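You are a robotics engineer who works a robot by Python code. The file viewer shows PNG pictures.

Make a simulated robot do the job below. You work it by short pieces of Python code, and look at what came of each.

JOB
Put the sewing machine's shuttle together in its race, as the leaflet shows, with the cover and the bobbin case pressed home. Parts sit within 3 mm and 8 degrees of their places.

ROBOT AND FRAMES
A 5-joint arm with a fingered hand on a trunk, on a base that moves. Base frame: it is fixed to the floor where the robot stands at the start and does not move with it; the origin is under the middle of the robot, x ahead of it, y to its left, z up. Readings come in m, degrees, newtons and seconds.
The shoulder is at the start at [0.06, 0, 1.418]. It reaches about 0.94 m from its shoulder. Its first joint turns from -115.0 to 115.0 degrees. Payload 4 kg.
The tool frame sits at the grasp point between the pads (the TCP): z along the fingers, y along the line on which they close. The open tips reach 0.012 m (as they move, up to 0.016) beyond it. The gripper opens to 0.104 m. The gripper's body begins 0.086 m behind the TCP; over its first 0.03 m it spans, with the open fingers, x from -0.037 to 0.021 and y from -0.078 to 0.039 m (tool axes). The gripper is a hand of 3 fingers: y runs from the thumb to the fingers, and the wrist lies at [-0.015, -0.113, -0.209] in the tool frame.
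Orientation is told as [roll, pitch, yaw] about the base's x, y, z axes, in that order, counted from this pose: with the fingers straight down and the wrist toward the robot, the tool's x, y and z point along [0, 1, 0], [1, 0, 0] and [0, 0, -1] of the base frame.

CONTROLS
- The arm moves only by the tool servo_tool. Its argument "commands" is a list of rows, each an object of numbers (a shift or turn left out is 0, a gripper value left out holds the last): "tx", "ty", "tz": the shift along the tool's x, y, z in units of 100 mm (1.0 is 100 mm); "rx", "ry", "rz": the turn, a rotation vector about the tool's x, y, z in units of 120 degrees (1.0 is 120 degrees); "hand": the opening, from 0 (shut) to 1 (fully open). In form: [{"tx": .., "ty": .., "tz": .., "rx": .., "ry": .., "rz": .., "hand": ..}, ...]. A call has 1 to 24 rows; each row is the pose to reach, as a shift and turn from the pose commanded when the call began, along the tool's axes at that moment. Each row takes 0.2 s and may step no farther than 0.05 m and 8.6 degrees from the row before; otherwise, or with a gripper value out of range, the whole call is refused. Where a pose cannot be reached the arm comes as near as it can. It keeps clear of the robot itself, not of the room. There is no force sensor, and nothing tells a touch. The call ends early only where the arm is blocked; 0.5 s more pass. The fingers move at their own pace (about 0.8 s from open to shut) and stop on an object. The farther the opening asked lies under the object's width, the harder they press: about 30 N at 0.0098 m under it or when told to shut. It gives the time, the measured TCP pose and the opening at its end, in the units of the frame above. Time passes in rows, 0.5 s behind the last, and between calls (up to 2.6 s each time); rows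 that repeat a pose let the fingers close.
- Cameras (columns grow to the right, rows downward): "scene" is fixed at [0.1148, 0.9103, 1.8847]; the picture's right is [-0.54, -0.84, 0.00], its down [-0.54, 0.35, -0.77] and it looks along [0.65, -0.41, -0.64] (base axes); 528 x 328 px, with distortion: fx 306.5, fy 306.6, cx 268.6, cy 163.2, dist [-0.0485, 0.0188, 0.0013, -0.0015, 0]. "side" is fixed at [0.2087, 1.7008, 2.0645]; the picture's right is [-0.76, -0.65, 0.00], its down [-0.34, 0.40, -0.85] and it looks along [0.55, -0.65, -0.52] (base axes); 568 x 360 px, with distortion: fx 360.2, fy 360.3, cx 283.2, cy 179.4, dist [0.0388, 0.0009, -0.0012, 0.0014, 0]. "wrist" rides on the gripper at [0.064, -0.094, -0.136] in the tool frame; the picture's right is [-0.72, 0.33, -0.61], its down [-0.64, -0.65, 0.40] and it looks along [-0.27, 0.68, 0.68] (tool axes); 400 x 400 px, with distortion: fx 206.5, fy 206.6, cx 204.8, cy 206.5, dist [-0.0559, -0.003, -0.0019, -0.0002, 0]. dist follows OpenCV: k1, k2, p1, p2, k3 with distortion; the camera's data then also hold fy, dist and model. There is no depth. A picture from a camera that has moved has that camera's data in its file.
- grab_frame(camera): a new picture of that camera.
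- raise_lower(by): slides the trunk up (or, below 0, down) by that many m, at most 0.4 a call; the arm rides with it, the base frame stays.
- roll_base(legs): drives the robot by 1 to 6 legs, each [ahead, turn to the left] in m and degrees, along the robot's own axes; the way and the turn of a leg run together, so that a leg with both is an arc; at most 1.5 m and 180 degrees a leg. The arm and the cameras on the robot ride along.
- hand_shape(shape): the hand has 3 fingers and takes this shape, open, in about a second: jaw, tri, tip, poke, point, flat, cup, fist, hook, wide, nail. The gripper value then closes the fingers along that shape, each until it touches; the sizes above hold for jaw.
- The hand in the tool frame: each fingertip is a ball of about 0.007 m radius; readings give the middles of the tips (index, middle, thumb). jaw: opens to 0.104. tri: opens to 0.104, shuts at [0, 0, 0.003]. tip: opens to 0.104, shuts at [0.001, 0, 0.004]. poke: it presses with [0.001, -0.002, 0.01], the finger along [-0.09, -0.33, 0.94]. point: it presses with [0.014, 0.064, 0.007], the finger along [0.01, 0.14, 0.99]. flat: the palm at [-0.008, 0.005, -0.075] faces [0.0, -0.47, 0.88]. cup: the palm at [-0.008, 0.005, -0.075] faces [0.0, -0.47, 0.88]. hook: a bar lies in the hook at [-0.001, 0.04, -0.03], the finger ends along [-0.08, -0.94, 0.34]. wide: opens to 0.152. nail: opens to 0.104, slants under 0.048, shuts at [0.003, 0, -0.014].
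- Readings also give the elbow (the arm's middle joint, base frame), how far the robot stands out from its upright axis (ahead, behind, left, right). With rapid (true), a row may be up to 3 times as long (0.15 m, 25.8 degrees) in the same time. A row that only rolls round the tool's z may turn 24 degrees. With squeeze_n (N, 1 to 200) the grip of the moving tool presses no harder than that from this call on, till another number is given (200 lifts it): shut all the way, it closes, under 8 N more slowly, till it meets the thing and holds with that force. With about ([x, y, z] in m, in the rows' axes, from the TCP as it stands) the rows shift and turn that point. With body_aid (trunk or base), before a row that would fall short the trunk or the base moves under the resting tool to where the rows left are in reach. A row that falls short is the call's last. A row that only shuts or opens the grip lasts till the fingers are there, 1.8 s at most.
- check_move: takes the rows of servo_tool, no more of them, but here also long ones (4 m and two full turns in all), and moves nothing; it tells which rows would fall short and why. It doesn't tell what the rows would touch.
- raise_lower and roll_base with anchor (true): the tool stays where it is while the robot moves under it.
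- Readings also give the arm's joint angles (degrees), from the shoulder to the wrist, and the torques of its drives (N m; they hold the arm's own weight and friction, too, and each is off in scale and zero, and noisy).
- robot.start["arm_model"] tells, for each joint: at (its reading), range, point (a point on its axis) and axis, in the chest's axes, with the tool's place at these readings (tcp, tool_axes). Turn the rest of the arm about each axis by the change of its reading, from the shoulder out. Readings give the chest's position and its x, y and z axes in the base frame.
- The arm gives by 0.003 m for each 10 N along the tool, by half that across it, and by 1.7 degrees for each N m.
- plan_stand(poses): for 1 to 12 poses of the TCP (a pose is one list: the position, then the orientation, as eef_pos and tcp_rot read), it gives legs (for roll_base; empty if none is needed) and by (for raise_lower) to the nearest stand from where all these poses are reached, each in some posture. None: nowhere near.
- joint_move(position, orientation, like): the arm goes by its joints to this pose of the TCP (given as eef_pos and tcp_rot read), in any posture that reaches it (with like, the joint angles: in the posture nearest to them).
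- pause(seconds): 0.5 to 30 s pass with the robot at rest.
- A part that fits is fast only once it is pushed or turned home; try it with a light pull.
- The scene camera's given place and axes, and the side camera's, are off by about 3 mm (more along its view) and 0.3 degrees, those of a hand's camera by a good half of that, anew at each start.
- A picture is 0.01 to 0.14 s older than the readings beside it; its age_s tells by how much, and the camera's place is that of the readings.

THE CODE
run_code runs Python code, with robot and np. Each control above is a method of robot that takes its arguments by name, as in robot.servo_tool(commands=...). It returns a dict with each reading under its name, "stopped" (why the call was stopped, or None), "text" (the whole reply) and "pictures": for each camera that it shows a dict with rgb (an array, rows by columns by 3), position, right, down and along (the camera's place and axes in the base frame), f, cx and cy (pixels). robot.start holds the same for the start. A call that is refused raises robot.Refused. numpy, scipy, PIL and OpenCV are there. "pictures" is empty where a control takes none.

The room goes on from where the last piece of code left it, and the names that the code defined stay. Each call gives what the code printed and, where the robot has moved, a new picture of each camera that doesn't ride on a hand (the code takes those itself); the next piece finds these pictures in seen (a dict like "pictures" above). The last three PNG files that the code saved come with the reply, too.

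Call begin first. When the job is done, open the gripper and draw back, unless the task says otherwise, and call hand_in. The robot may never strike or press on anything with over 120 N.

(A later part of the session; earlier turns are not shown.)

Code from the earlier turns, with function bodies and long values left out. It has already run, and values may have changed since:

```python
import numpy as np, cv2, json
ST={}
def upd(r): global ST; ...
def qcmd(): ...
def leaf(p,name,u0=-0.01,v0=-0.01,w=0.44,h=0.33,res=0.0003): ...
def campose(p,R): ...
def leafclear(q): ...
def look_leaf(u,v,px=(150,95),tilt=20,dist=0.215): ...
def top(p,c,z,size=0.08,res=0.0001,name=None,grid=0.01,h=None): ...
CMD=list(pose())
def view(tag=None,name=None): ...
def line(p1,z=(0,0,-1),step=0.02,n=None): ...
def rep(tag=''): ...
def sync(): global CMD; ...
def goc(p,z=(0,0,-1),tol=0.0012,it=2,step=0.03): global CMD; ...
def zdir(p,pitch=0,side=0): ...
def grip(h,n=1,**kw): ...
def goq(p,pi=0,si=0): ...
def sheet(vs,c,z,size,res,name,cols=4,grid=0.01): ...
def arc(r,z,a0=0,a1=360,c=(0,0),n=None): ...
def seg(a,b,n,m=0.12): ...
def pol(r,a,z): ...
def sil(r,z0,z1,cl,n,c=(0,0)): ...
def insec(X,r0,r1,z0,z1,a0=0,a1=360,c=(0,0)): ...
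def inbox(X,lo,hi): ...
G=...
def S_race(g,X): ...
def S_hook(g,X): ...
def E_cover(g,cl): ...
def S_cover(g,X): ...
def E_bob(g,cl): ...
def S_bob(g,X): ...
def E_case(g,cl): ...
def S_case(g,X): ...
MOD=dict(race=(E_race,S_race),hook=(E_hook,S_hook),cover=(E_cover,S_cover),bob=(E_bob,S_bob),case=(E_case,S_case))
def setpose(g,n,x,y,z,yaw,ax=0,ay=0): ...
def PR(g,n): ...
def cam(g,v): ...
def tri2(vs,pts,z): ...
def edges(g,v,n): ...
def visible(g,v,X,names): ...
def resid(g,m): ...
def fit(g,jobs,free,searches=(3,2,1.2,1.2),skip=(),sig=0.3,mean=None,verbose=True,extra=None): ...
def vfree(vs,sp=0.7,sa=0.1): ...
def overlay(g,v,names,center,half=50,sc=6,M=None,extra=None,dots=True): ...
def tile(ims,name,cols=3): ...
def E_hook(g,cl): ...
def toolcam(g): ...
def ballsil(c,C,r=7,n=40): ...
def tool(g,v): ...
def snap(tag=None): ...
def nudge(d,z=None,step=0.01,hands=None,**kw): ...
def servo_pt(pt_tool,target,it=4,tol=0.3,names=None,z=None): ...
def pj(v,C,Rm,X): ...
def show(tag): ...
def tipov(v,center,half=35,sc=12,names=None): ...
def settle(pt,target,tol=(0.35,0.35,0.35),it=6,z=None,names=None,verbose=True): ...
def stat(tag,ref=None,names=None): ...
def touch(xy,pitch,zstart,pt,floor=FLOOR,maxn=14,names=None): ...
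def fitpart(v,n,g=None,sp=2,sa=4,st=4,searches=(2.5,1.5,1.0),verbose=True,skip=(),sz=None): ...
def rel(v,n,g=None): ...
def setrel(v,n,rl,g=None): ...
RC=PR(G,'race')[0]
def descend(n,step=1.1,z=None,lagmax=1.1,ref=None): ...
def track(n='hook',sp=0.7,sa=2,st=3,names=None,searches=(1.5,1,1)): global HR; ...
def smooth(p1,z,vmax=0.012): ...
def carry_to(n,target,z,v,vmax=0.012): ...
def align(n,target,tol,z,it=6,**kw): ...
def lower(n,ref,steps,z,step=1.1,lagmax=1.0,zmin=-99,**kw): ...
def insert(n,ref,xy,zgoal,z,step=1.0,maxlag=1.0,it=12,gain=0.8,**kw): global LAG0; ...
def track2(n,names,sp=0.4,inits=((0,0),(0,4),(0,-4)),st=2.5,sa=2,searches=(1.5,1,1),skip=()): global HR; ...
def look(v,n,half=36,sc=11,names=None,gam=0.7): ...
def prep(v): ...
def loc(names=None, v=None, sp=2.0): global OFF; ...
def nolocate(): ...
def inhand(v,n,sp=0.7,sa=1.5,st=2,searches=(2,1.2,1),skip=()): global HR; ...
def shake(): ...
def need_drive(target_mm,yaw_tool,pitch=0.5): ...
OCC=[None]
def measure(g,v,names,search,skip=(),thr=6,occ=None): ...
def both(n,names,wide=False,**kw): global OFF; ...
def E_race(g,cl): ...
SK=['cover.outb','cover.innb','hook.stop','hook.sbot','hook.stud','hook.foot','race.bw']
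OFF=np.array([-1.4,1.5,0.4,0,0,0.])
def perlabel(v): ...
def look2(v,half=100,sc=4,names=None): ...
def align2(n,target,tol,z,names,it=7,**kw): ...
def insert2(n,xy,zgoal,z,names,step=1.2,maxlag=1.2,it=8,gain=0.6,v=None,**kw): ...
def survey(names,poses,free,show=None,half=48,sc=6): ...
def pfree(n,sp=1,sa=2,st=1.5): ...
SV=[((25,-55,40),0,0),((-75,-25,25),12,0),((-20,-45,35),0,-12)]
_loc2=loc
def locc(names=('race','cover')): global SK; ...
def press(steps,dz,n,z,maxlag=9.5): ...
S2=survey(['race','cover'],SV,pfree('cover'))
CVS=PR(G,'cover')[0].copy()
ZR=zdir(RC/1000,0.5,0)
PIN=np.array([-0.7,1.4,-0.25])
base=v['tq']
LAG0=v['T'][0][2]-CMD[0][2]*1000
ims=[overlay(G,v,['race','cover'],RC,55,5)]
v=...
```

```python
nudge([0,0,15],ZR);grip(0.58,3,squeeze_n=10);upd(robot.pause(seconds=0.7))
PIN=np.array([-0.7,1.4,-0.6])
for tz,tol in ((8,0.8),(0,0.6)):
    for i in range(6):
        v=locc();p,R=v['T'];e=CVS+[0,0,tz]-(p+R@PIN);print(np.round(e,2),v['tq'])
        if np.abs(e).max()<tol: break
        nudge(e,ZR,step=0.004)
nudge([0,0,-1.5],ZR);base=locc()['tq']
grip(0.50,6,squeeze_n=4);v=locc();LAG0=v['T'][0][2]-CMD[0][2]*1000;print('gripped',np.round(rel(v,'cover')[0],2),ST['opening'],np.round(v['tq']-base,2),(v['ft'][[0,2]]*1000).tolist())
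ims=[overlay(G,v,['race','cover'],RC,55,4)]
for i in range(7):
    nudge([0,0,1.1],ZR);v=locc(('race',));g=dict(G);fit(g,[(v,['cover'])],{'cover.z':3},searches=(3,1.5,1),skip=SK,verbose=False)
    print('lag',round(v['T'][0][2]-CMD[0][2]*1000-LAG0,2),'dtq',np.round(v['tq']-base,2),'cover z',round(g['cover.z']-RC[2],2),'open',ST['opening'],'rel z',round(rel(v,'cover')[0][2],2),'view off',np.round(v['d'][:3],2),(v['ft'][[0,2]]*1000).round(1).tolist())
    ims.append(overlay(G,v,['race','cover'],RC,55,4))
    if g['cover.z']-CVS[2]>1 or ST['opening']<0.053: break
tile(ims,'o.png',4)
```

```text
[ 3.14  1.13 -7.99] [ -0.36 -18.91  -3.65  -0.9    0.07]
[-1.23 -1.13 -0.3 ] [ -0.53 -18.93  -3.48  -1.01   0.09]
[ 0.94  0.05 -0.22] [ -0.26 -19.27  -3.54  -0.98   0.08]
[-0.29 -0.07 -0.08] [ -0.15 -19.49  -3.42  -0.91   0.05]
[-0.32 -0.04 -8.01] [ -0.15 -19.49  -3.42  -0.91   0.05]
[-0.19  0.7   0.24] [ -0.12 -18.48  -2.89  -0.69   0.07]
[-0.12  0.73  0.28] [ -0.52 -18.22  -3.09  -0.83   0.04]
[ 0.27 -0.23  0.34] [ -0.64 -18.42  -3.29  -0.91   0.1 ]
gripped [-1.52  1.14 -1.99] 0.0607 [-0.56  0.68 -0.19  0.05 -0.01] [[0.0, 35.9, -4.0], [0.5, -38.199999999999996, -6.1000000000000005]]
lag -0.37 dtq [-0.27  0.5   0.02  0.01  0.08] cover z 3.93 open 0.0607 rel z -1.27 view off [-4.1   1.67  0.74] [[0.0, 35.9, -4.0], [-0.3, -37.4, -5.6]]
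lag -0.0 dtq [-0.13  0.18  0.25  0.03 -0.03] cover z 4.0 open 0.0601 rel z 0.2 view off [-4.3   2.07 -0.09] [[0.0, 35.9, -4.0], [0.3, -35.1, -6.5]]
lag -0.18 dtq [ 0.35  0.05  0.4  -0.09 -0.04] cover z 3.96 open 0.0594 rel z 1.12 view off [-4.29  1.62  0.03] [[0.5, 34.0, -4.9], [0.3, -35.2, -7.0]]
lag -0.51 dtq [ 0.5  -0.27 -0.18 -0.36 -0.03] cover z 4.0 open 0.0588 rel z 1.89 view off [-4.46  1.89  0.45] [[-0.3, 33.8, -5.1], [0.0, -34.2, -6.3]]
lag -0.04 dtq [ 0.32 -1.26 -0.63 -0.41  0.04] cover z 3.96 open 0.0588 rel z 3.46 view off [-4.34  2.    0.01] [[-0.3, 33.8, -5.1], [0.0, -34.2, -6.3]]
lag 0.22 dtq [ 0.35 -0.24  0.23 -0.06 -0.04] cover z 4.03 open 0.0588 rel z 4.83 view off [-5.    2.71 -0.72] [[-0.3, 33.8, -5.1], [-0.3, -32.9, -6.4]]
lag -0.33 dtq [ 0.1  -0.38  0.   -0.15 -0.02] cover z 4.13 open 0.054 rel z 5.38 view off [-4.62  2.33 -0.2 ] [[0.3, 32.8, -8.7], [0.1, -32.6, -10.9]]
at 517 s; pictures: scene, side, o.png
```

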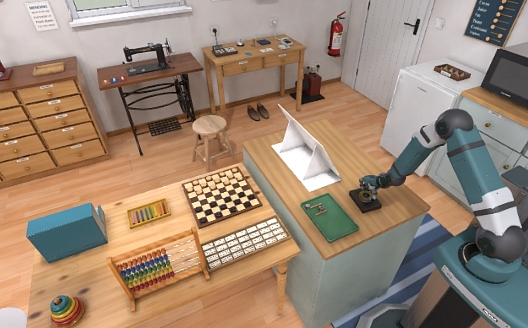

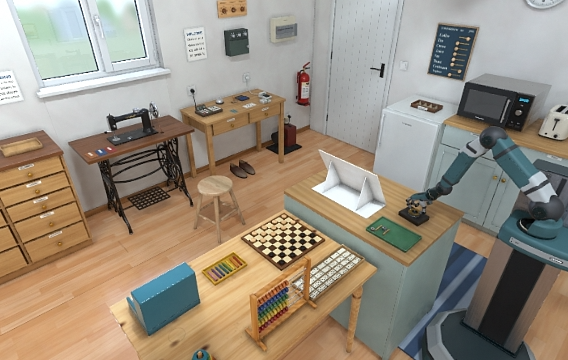

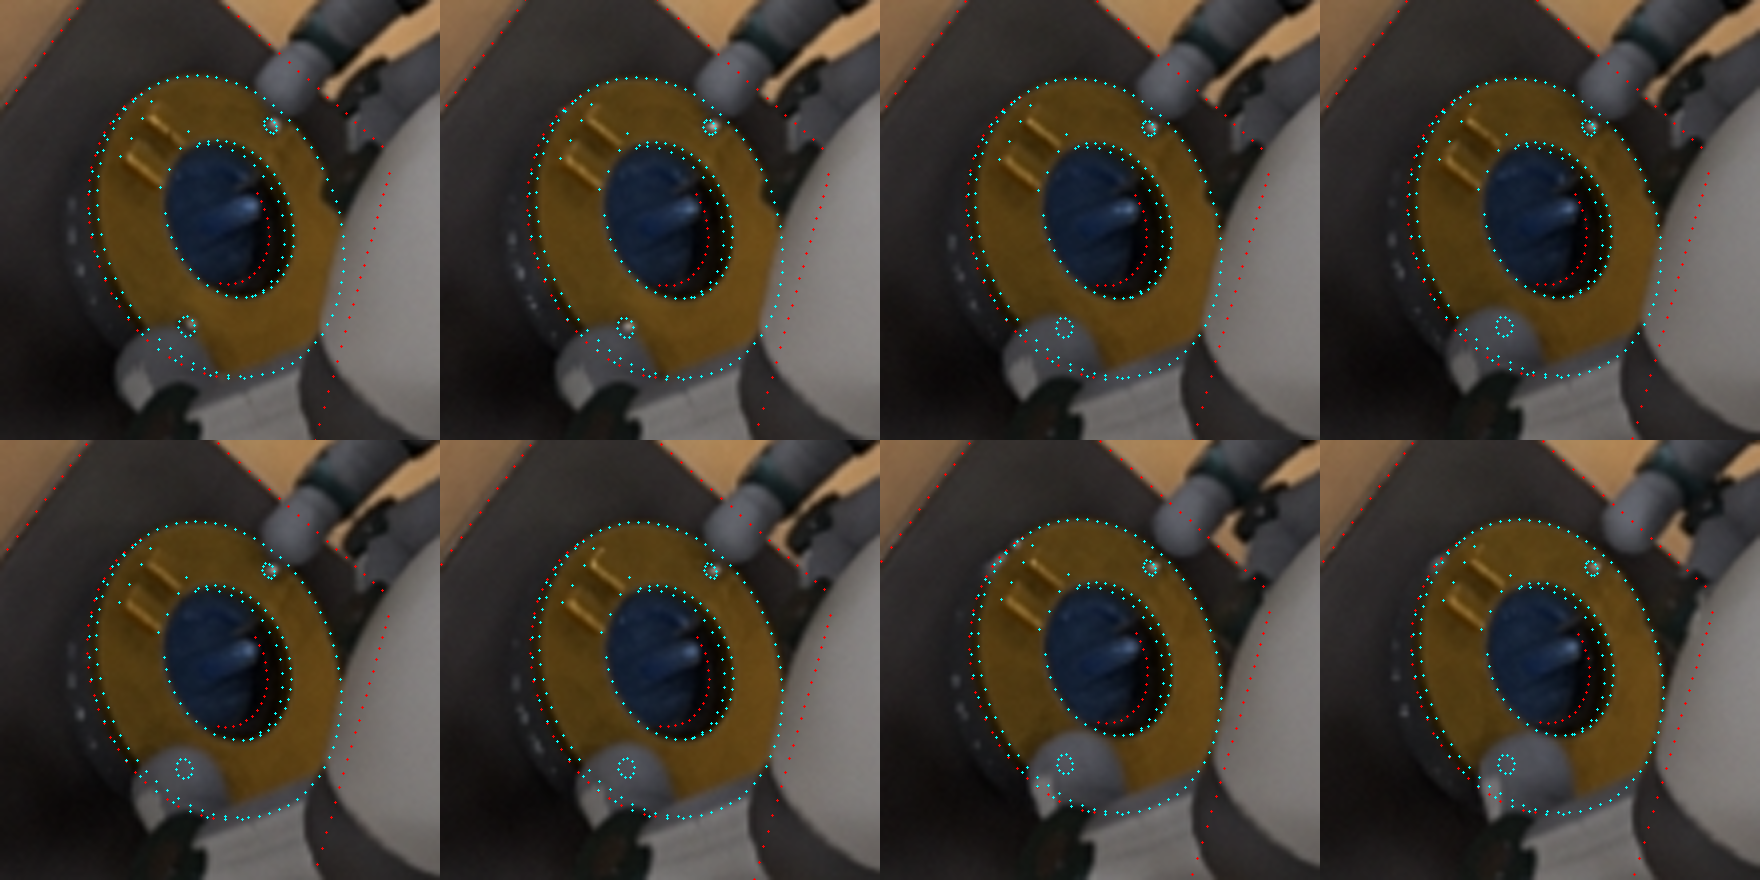

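```python
nudge([0,0,32],ZR);upd(robot.hand_shape(shape='tri'));grip(0.235,3,squeeze_n=30);upd(robot.pause(seconds=0.5))
PIN=np.array([0,0.8,13.0]);ZR=zdir(RC/1000,0,0)
for i in range(4):
    v=locc();p,R=v['T'];e=RC+[0,0,7]-(p+R@PIN)
    if np.abs(e).max()<0.8: break
    nudge(e,ZR)
base=v['tq'];LAG0=v['T'][0][2]-CMD[0][2]*1000
v=press(6,2.6,'cover',ZR,maxlag=9);upd(robot.pause(seconds=0.5))
nudge([0,0,16],ZR,step=0.004);nudge([0,0,35],ZR);OFF_R=OFF.copy();print(OFF)
upd(robot.hand_shape(shape='nail'));grip(0.27,3,squeeze_n=10)
BV=[];OFF=np.array([-1.4,1.5,0.4,0,0,0.])
for p,pi,si in (((0.79,0.19,0.865),0,0),((0.82,0.205,0.865),-12,0),((0.755,0.17,0.86),8,0)):
    goq(p,pi,si);v=nolocate();BV.append(v)
    fit(G,[(v,['bob','case'])],vfree([v],2,0.06),searches=(4,2.5,1.5,1),skip=SK,verbose=False);print(np.round([G[f"v{v['id']}.{k}"] for k in 'xyzabc'],2))
def fixed(v):
    C,Rm=cam(G,v);return {**v,'position':C/1000,'right':Rm[:,0],'down':Rm[:,1],'along':Rm[:,2]}
tile([top(fixed(v),(0.805,0.23),0.830,0.12,0.0002) for v in BV]+[overlay(G,v,['bob','case'],(800,230,830),60,5) for v in BV],'o.png',3)
```

```text
tips [-0.97 -0.22  5.23] lag 0.45 ~N 1 dtq [-0.38  0.58  0.65 -0.22  0.  ] cover z 3.86 open 0.025 pitch -0.1
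tips [-0.48  0.37  4.58] lag 2.41 ~N 8 dtq [ 0.02  2.27  0.59 -0.07 -0.01] cover z 3.88 open 0.0254 pitch -0.1
tips [-0.21  0.44  4.1 ] lag 4.53 ~N 15 dtq [-0.61  4.9   1.68  0.54 -0.02] cover z 3.8 open 0.0268 pitch -0.1
tips [0.16 0.44 4.05] lag 7.07 ~N 24 dtq [-0.4   7.19  2.58  1.08 -0.14] cover z 4.08 open 0.023 pitch 0.2
tips [0.05 0.39 3.96] lag 9.58 ~N 32 dtq [-1.06 10.03  4.17  1.63 -0.15] cover z 3.93 open 0.0251 pitch 0.0
[-3.9833  1.8162  0.0946  0.1859 -0.0701 -0.014 ]
[-1.63  1.09 -0.37  0.01 -0.02 -0.01]
[-1.44 -0.05  0.23 -0.   -0.01 -0.02]
[-2.05 -0.34 -0.13  0.03 -0.03 -0.04]
at 539 s; pictures: scene, side, o.png
```

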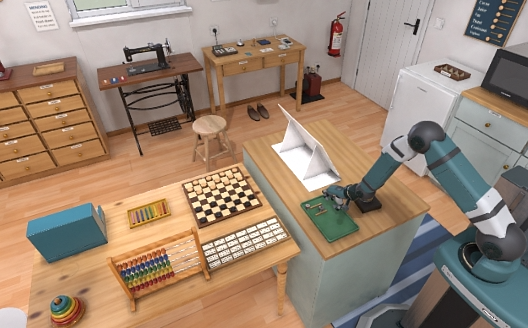

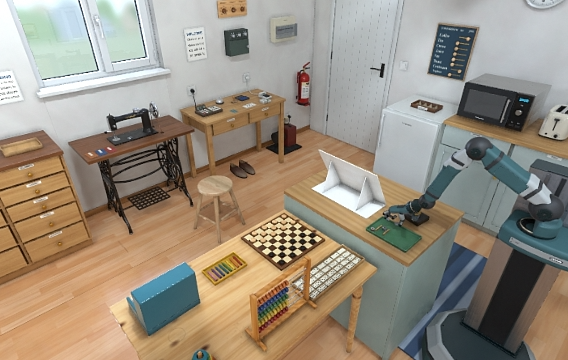

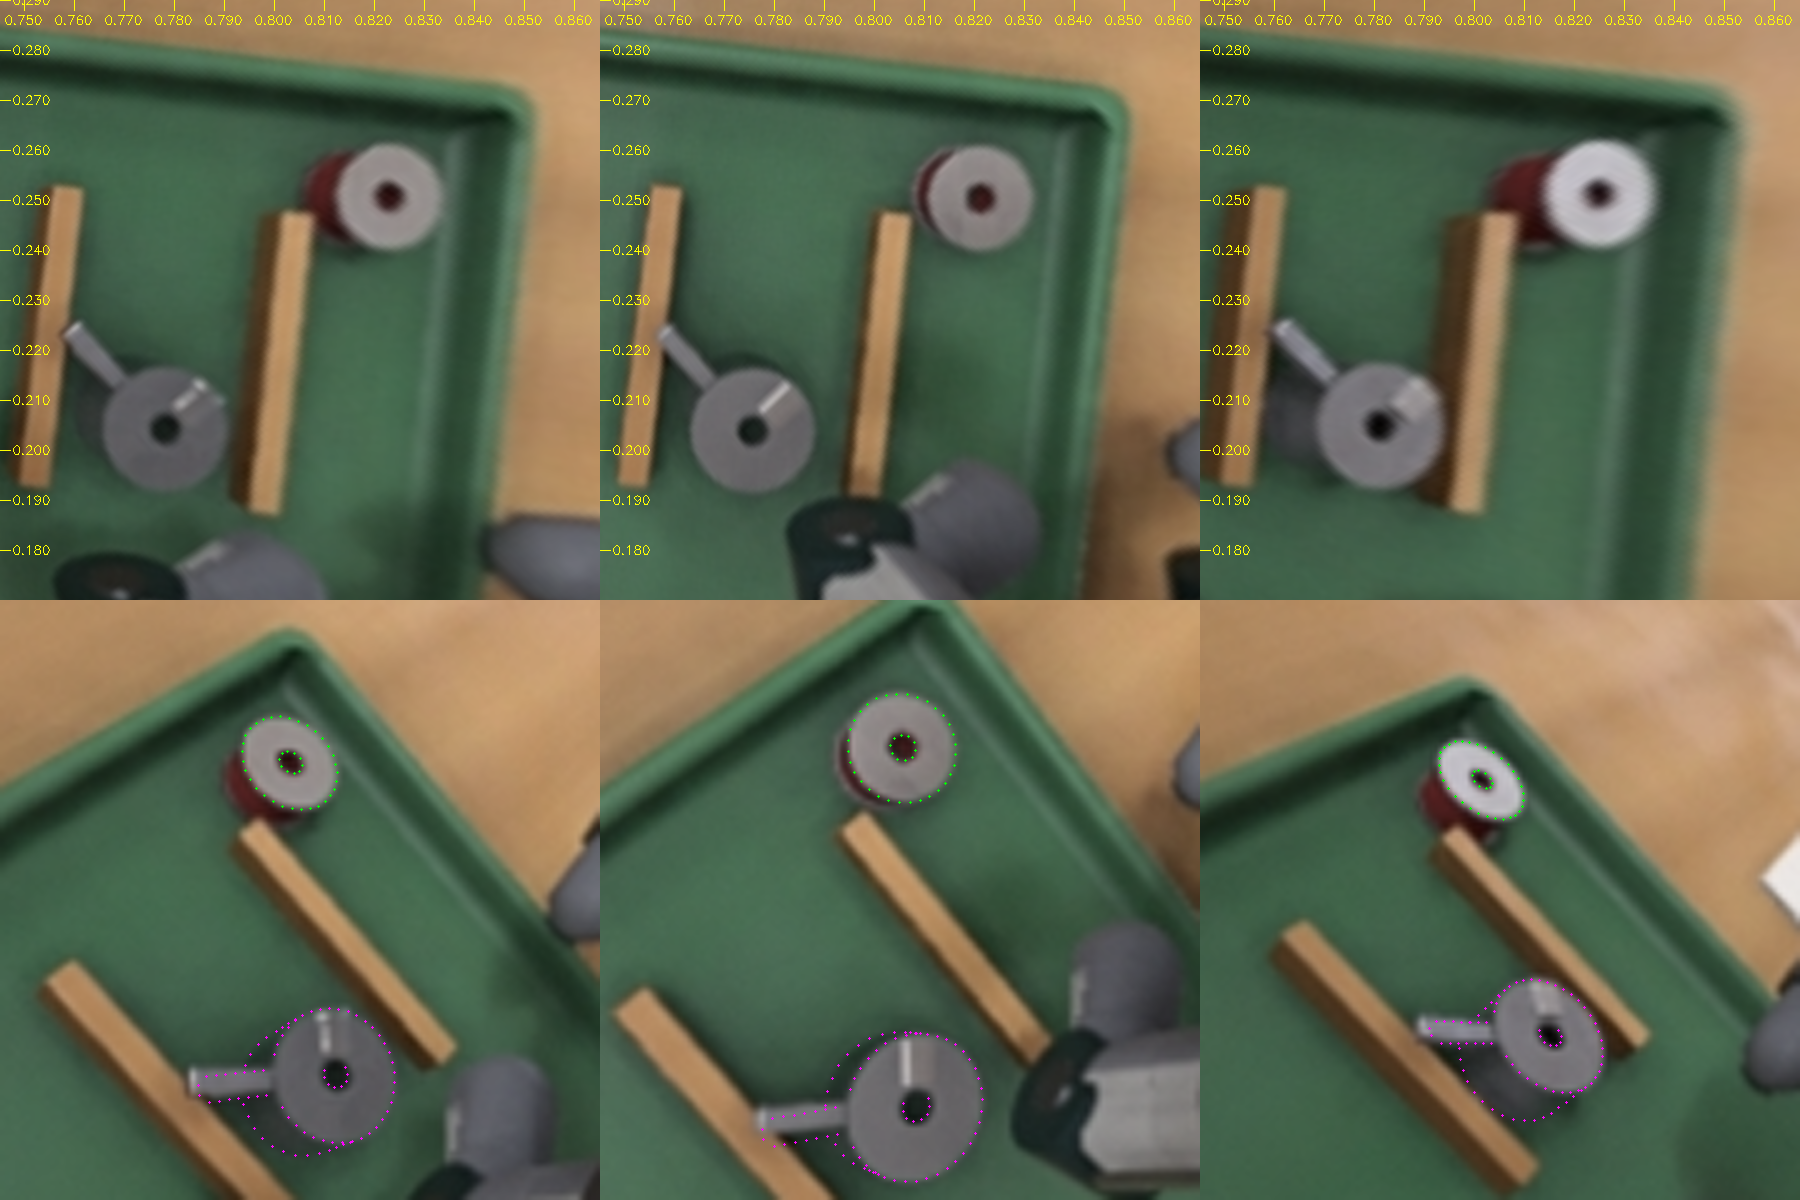

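```python
OFF=np.array([-1.7,0.2,-0.1,0,0,0.]);STATIC=['bob','case'];BO=PR(G,'bob')[0].copy()
ZB=zdir(BO/1000,1.0,0);PIN=np.array([2.0,1.0,-4.5])
goq(tuple((BO+[0,0,25])/1000),1,0);print(ST['opening'],ST['fingertips'])
v=settle(PIN,BO+[0,0,3],z=ZB,tol=(.5,.5,1))
ims=[tipov(v,BO,45,9,names=['bob','case'])]
v=descend(7,z=ZB,lagmax=0.9,ref=BO)
ims.append(tipov(v,BO,45,9,names=['bob','case']));tile(ims,'o.png',2)
```

```text
0.0287 [[0.0023, 0.0205, -0.0139], [-0.0086, -0.0042, -0.0471], [0.003, -0.0218, -0.015]]
  err [  2.69  -4.89 -25.1 ] rpy [ 0.19 -1.07 10.7 ] tq [ -0.81 -23.14  -4.95  -0.92   0.08]
  err [ 0.42  0.78 -1.37] rpy [ 0.19 -1.16 10.14] tq [ -0.34 -23.78  -4.86  -0.98   0.03]
  err [-0.66  0.   -0.03] rpy [ 0.22 -1.12 10.13] tq [ -0.14 -23.12  -5.11  -0.87   0.09]
  err [-0.08 -0.19  0.21] rpy [ 0.26 -1.14 10.11] tq [ -0.21 -22.81  -4.9   -0.94   0.15]
  [0.06 0.19 2.6 ] lag 0.94 dtq [-0.02 -0.35  0.05  0.09 -0.04] 0.0287
  [0.22 1.13 1.29] lag 0.73 dtq [-0.13  0.07  0.65 -0.03 -0.13] 0.0287
  [0.36 0.79 0.14] lag 0.68 dtq [-0.67 -0.8   0.35 -0.05 -0.03] 0.0287
  [ 0.25  0.97 -1.88] lag -0.25 dtq [ 0.24 -0.82 -0.13  0.09 -0.08] 0.0287
  [ 0.28  0.95 -1.8 ] lag 0.94 dtq [ 0.25 -0.65 -0.01  0.11 -0.03] 0.0287
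  [ 0.14  1.06 -2.83] lag 1.0 dtq [-0.09  0.89  1.37  0.44 -0.13] 0.029
at 548 s; pictures: scene, side, o.png
```

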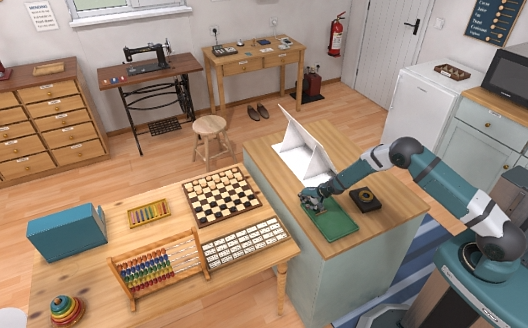

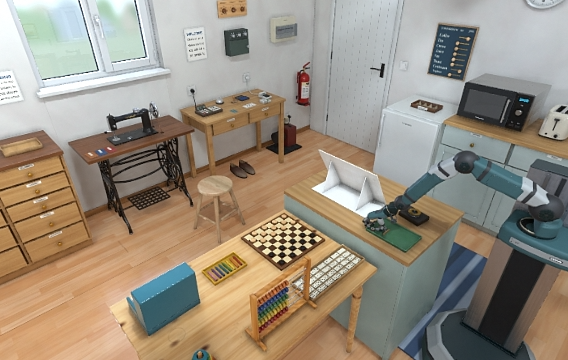

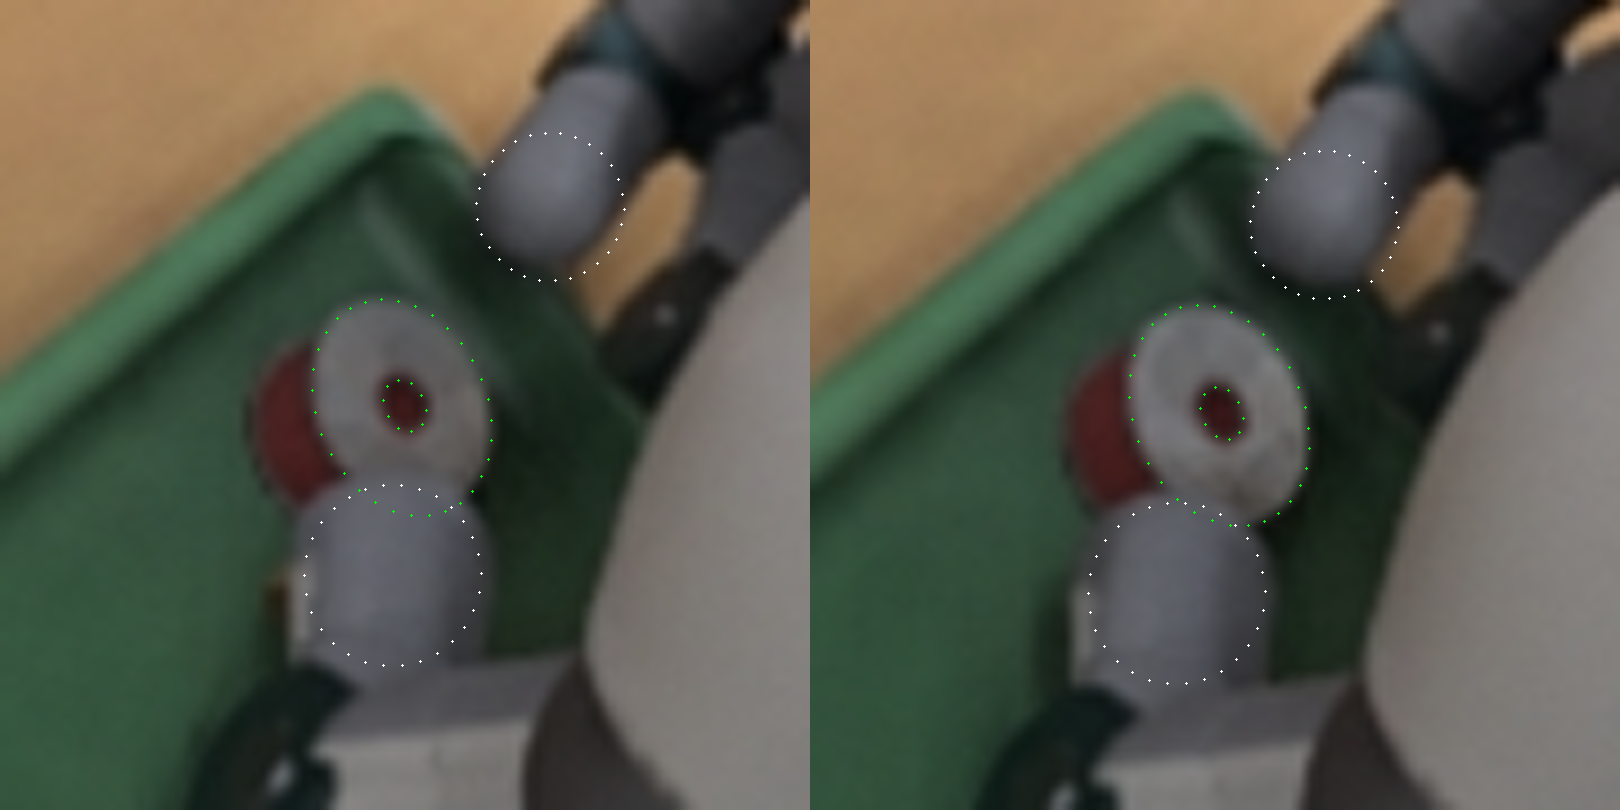

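```python
nudge([0,-0.8,0.6],ZB)
grip(0.0,6,squeeze_n=5);va=nolocate();fitpart(va,'bob',sp=1.5,sa=0.01,st=0,sz=0.15);HR=rel(va,'bob');print(HR[0],ST['opening'],va['ft']*1000,va['tq'])
nudge([0,0,9],ZB,step=0.002)
def E_bob(g,cl): return dict(out=arc(g['o_R'],0,n=32),inn=arc(g['o_r'],0,n=10),bot=arc(g['o_B'],-g['o_h']+1,n=32),side=sil(g['o_B'],-g['o_h']+1,-1,cl,3))
G.update(o_B=10.0,o_h=10.7);MOD['bob']=(E_bob,S_bob)
v=nolocate();inhand(v,'bob',sp=0.5,sa=0.01,st=3,skip=['bob.bot','bob.side']);vs=[va,v]
shake();upd(robot.pause(seconds=3));v=nolocate();inhand(v,'bob',sp=0.5,sa=0.01,st=3,skip=['bob.bot','bob.side']);vs.append(v)
c=PR(G,'bob')[0]
tile([overlay(G,va,['bob'],BO,30,9,dots=False),overlay(G,vs[1],['bob'],c,30,9,dots=False),overlay(G,v,['bob'],c,30,9)],'o.png',3)
```

```text
n 19 med|r| 0.231
bob.x=819.00±0.23, bob.y=250.65±0.13, bob.z=834.66±0.15, bob.a=90.00±0.01
[ 2.53    0.4046 -6.5216] 0.0126 [[  3.1  13.7 -13.3]
 [ -8.9  -3.1 -56.5]
 [  3.5 -15.9 -14.9]] [ -0.21 -22.41  -4.63  -0.63   0.09]
bob rel [ 2.8   0.52 -6.49] yaw 90.03 tilt -0.65 0.52 n 17 med 0.14 open 0.0125 t 552.3
bob rel [ 2.95  0.58 -6.49] yaw 90.1 tilt -1.14 0.82 n 16 med 0.12 open 0.0125 t 556.9
at 557 s; pictures: scene, side, o.png
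```

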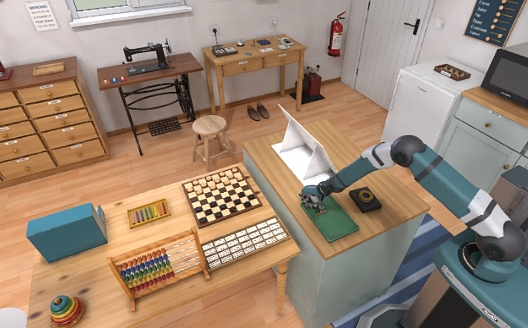

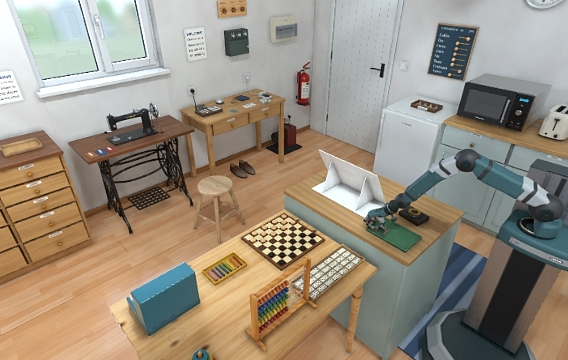

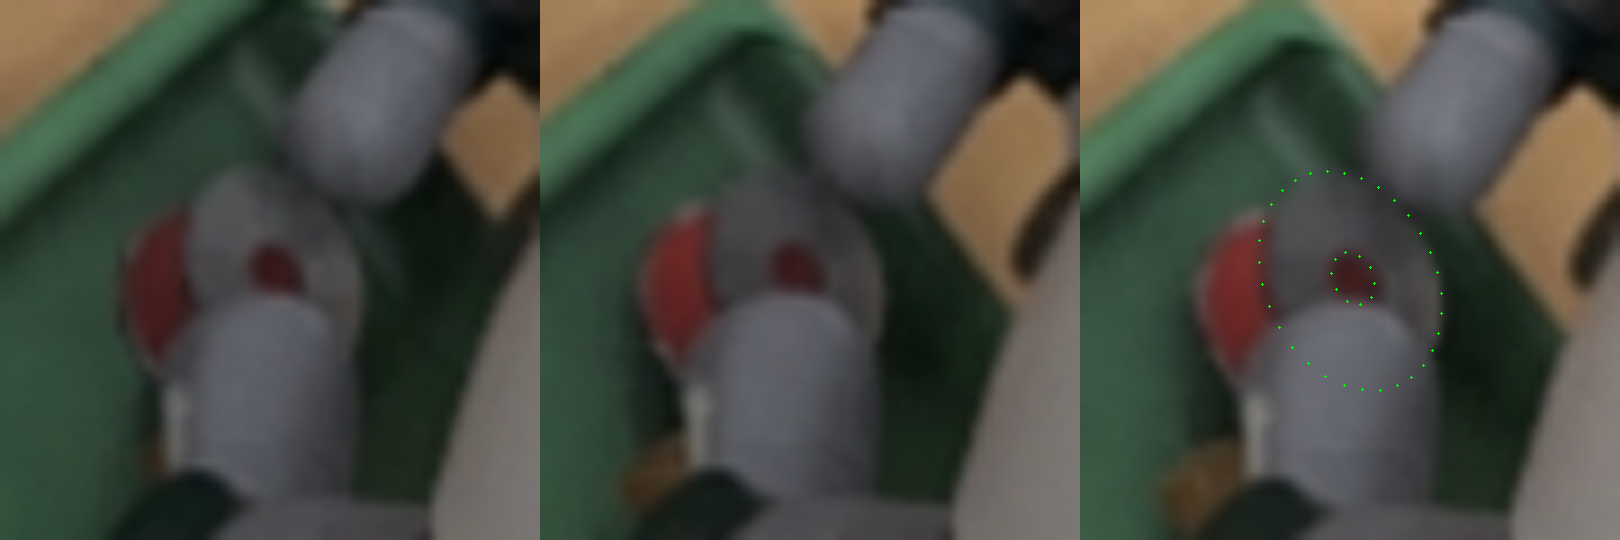

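```python
OCC[0]=['race','cover','hook'];g=dict(G);fit(g,[(a,['hook']) for a in S2],{'hook.x':0.6,'hook.y':0.6},searches=(1.2,1),skip=['hook.stop','hook.sbot','hook.foot']);OCC[0]=None;print(PR(g,'hook')[0]-RC)
HR=(np.array([2.7,0.5,-6.5]),HR[1])
smooth(CMD[0]+[0,0,0.045],ZB,0.012)
OFF=OFF_R.copy();OFF[3:]=0;ZR=zdir(RC/1000,1.0,0);v=nolocate()
STUD=np.r_[(PR(g,'hook')[0]-RC)[:2]*0.5+(PR(G,'hook')[0]-RC)[:2]*0.5,0];print(STUD)
carry_to('bob',RC+STUD+[0,0,27],ZR,v,0.025)
SKB=['bob.bot','bob.side']
def both(n,names,**kw):
    global SK
    v=nolocate();setrel(v,n,HR);OCC[0]=list(set(names+[n,'cover','race']));sk0=SK;SK=SK+['race.inn','race.drv','race.out']
    try: _loc2(names,v);inhand(v,n,**kw)
    finally: SK=sk0;OCC[0]=None
    print('    to race',np.round(PR(G,n)[0]-RC,2),'dyaw',round(G[n+'.a']-G['race.a'],2),'sd',np.round(v['sd'],2),'lag',round(v['T'][0][2]-CMD[0][2]*1000-LAG0,2),'tq',v['tq']);return v
KB=dict(sp=0.25,sa=0.01,st=1,searches=(1.5,1),skip=SKB)
v=both('bob',['race','cover'],**KB)
look2(v,55,8)
```

```text
n 75 med|r| 0.346
hook.x=700.55±0.12, hook.y=1.00±0.08
[ 0.4285 -0.2985 -0.8   ]
[0.4625 0.0222 0.    ]
bob rel [ 2.73  0.5  -6.48] yaw 65.22 tilt -0.76 1.29 n 18 med 0.36 open 0.0122 t 562.5
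    to race [-0.32 -0.18 26.76] dyaw -10.62 sd [0.11 0.07 0.17] lag 0.14 tq [  0.06 -18.41  -3.82  -0.82   0.04]
at 563 s; pictures: scene, side, o.png
```

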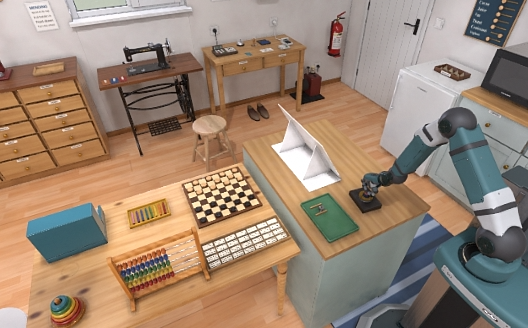

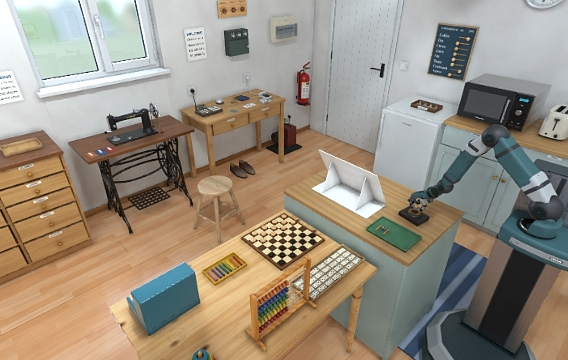

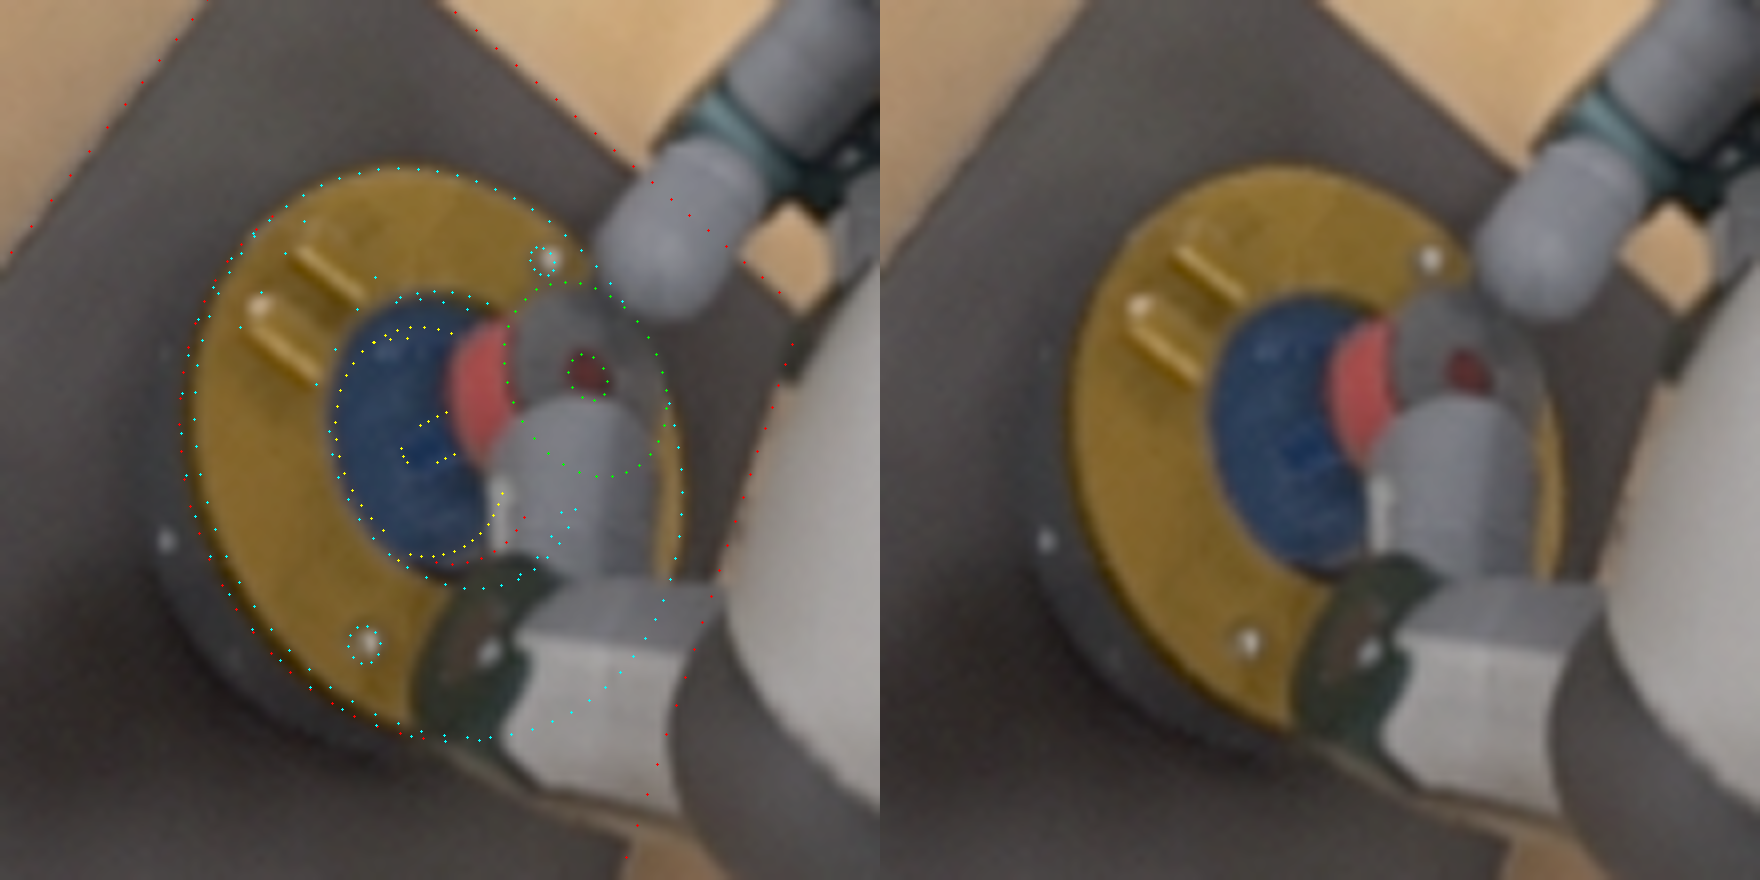

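```python
NM=['race','cover']
v=align2('bob',RC+[0.4,0.2,21.5],(.35,.35,.8),ZR,NM,it=5,**KB)
LAG0=v['T'][0][2]-CMD[0][2]*1000
v=insert2('bob',(0.4,0.2),8.5,ZR,NM,step=1.6,maxlag=1.6,it=10,gain=0.4,v=v,**KB)
look2(v,55,8)
```

```text
bob rel [ 2.79  0.55 -6.47] yaw 65.22 tilt -0.71 1.15 n 17 med 0.31 open 0.0122 t 562.5
    to race [-0.28 -0.14 26.75] dyaw -10.62 sd [0.11 0.07 0.17] lag 0.14 tq [  0.06 -18.41  -3.82  -0.82   0.04]
bob rel [ 2.84  0.46 -6.36] yaw 65.35 tilt -0.33 1.2 n 20 med 0.25 open 0.0122 t 563.4
    to race [ 1.03  0.53 21.59] dyaw -10.49 sd [0.11 0.07 0.16] lag 0.35 tq [ -0.32 -18.79  -3.34  -0.99   0.07]
bob rel [ 2.81  0.4  -6.31] yaw 65.33 tilt -0.17 1.21 n 18 med 0.12 open 0.0123 t 564.4
    to race [-0.14 -0.15 21.49] dyaw -10.51 sd [0.11 0.07 0.16] lag 0.37 tq [ -0.47 -19.31  -3.21  -0.9    0.05]
bob rel [ 2.81  0.35 -6.27] yaw 65.33 tilt -0.44 1.04 n 20 med 0.34 open 0.0131 t 565.1
    to race [-0.04  0.82 21.5 ] dyaw -10.51 sd [0.11 0.07 0.16] lag 0.4 tq [ -0.17 -18.93  -4.29  -0.94   0.1 ]
bob rel [ 2.81  0.26 -6.21] yaw 65.26 tilt -0.71 1.01 n 20 med 0.33 open 0.013 t 566.0
    to race [ 0.14 -0.43 21.61] dyaw -10.58 sd [0.11 0.07 0.16] lag 0.58 tq [ -0.19 -18.96  -3.41  -0.89   0.08]
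bob rel [ 2.88  0.22 -6.14] yaw 65.34 tilt -0.79 0.88 n 17 med 0.39 open 0.0128 t 566.8
    to race [ 0.58  0.73 21.28] dyaw -10.5 sd [0.11 0.07 0.16] lag 0.39 tq [ -0.61 -18.68  -3.4   -0.97   0.14]
bob rel [ 2.95  0.26 -6.14] yaw 65.37 tilt -1.12 0.74 n 16 med 0.16 open 0.0128 t 567.2
    to race [ 1.01  0.47 19.08] dyaw -10.47 sd [0.12 0.07 0.16] lag -0.6 tq [ -0.57 -19.17  -3.9   -1.31   0.11]
bob rel [ 2.97  0.31 -6.17] yaw 65.32 tilt -1.34 0.58 n 17 med 0.21 open 0.0128 t 567.9
    to race [ 0.77  0.22 17.88] dyaw -10.52 sd [0.12 0.07 0.16] lag -0.23 tq [ -0.56 -18.72  -3.85  -0.91   0.12]
bob rel [ 2.94  0.34 -6.19] yaw 65.34 tilt -1.37 0.45 n 18 med 0.15 open 0.0128 t 568.4
    to race [ 0.75  0.32 16.85] dyaw -10.49 sd [0.12 0.07 0.16] lag 0.31 tq [ -0.38 -19.11  -3.48  -0.92   0.05]
bob rel [ 2.99  0.38 -6.2 ] yaw 65.32 tilt -1.55 0.44 n 19 med 0.25 open 0.0128 t 568.9
    to race [ 0.68  0.42 14.85] dyaw -10.52 sd [0.13 0.07 0.17] lag -0.08 tq [ -0.14 -19.16  -3.72  -0.96   0.08]
bob rel [ 3.02  0.43 -6.21] yaw 65.33 tilt -1.52 0.46 n 17 med 0.22 open 0.0128 t 569.5
    to race [ 0.03  0.33 13.34] dyaw -10.51 sd [0.13 0.07 0.17] lag -0.01 tq [ -0.56 -19.11  -3.54  -0.81   0.07]
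bob rel [ 3.    0.5  -6.25] yaw 65.33 tilt -1.4 0.56 n 19 med 0.2 open 0.0128 t 570.1
    to race [ 0.79 -0.05 12.08] dyaw -10.51 sd [0.13 0.07 0.17] lag 0.29 tq [ -0.1  -19.13  -3.56  -0.85   0.  ]
bob rel [ 2.99  0.45 -6.2 ] yaw 65.32 tilt -1.07 0.81 n 18 med 0.13 open 0.0128 t 570.6
    to race [-0.13  0.47  9.88] dyaw -10.52 sd [0.14 0.07 0.17] lag -0.27 tq [ -0.17 -19.1   -3.65  -0.94   0.1 ]
bob rel [ 2.95  0.55 -6.29] yaw 65.35 tilt -1.19 0.83 n 19 med 0.13 open 0.0128 t 571.2
    to race [-0.09  0.47  8.59] dyaw -10.49 sd [0.13 0.07 0.16] lag -0.05 tq [ -0.11 -18.69  -3.38  -1.     0.1 ]
bob rel [ 2.91  0.61 -6.33] yaw 65.34 tilt -0.83 0.9 n 18 med 0.1 open 0.0128 t 571.6
    to race [ 0.53 -0.01  6.35] dyaw -10.49 sd [0.14 0.07 0.15] lag -0.72 tq [ -0.14 -19.6   -3.39  -0.94   0.09]
at 572 s; pictures: scene, side, o.png
```

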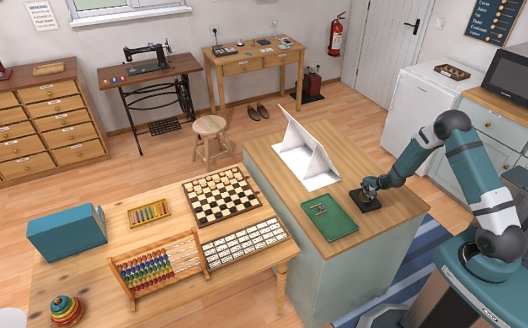

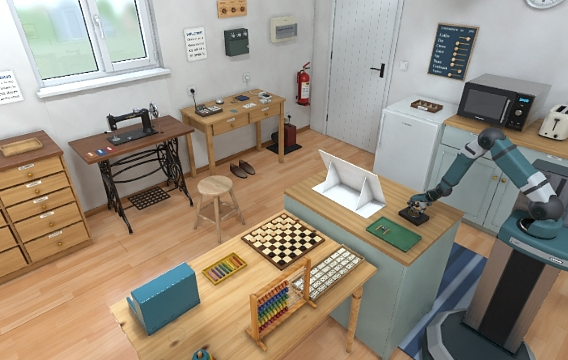

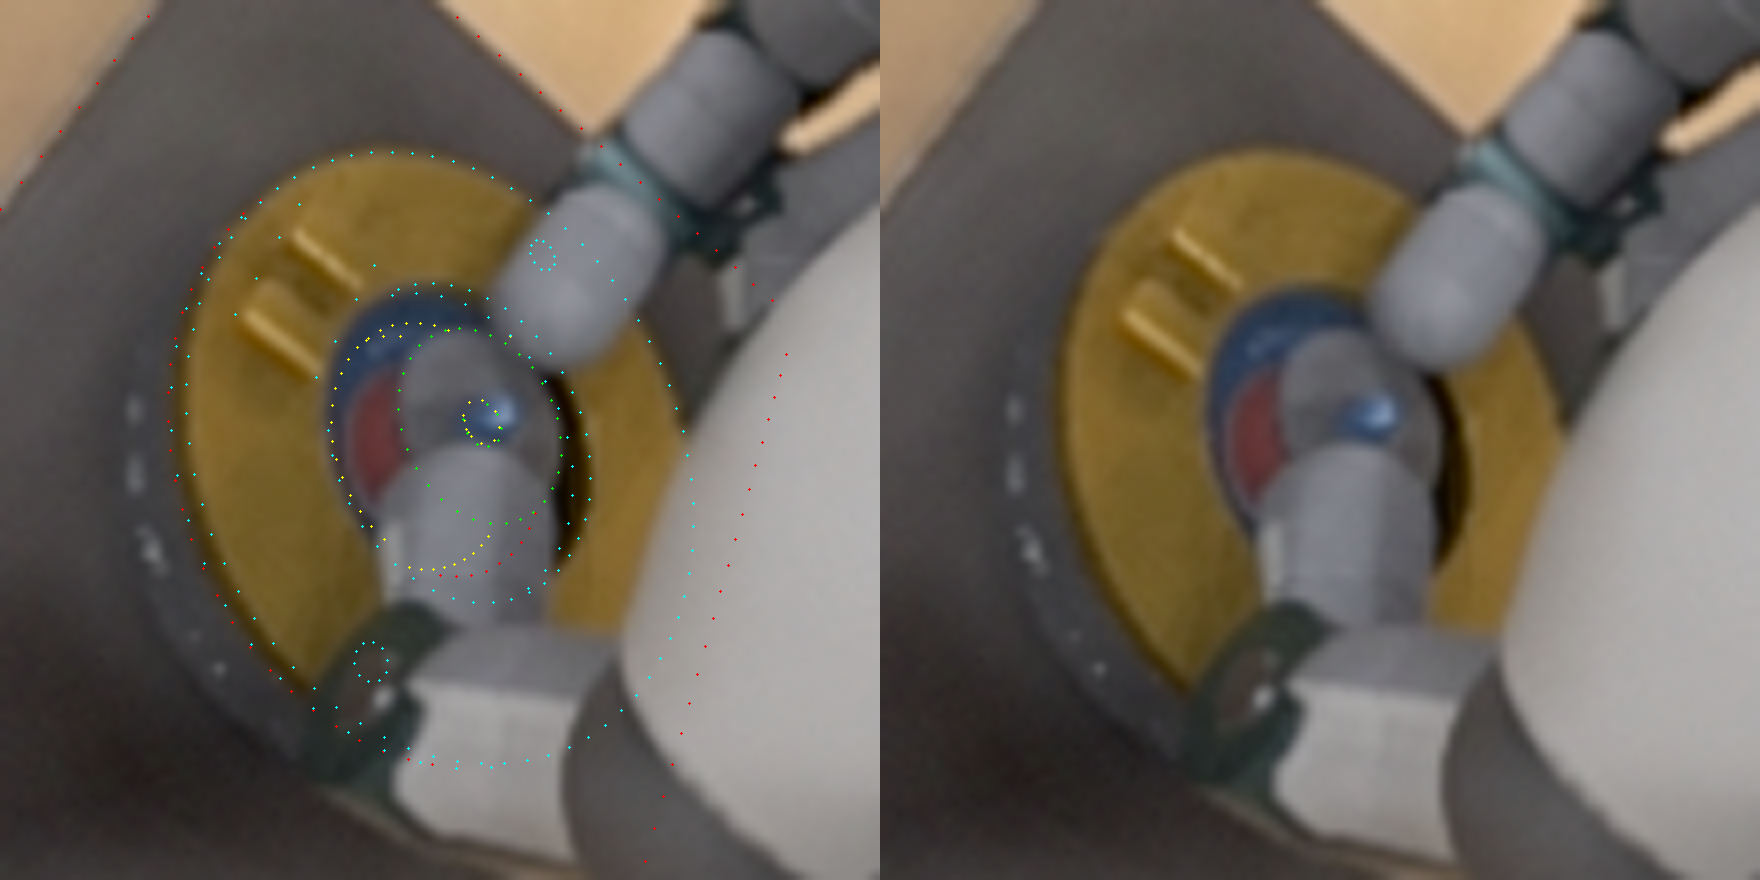

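```python
grip(0.18,3);nudge([0,0,6],ZR,step=0.002);nudge([0,0,25],ZR)
setpose(G,'bob',*(RC+[0.4,0.1,5.8]),90);SK=SK+SKB+['bob.inn']
SV=[((25,-55,28),0,0),((-75,-25,15),12,0),((-20,-45,25),0,-12)]
S3=survey(['race','cover','bob'],SV,{'bob.x':1,'bob.y':1,'bob.z':1.5,'bob.tx':1,'bob.ty':1,'cover.z':0.3})
```

```text
n 716 med|r| 0.101
bob.x=700.54±0.09, bob.y=1.29±0.06, bob.z=864.03±0.14, bob.tx=0.43±0.49, bob.ty=0.47±0.42, cover.z=861.82±0.07
cover to race [-0.37  0.2   4.  ] dyaw 0.46 tilt 0 0
bob to race [ 0.42 -0.01  6.21] dyaw 14.16 tilt 0.43 0.47
at 580 s; pictures: scene, side, o.png
```

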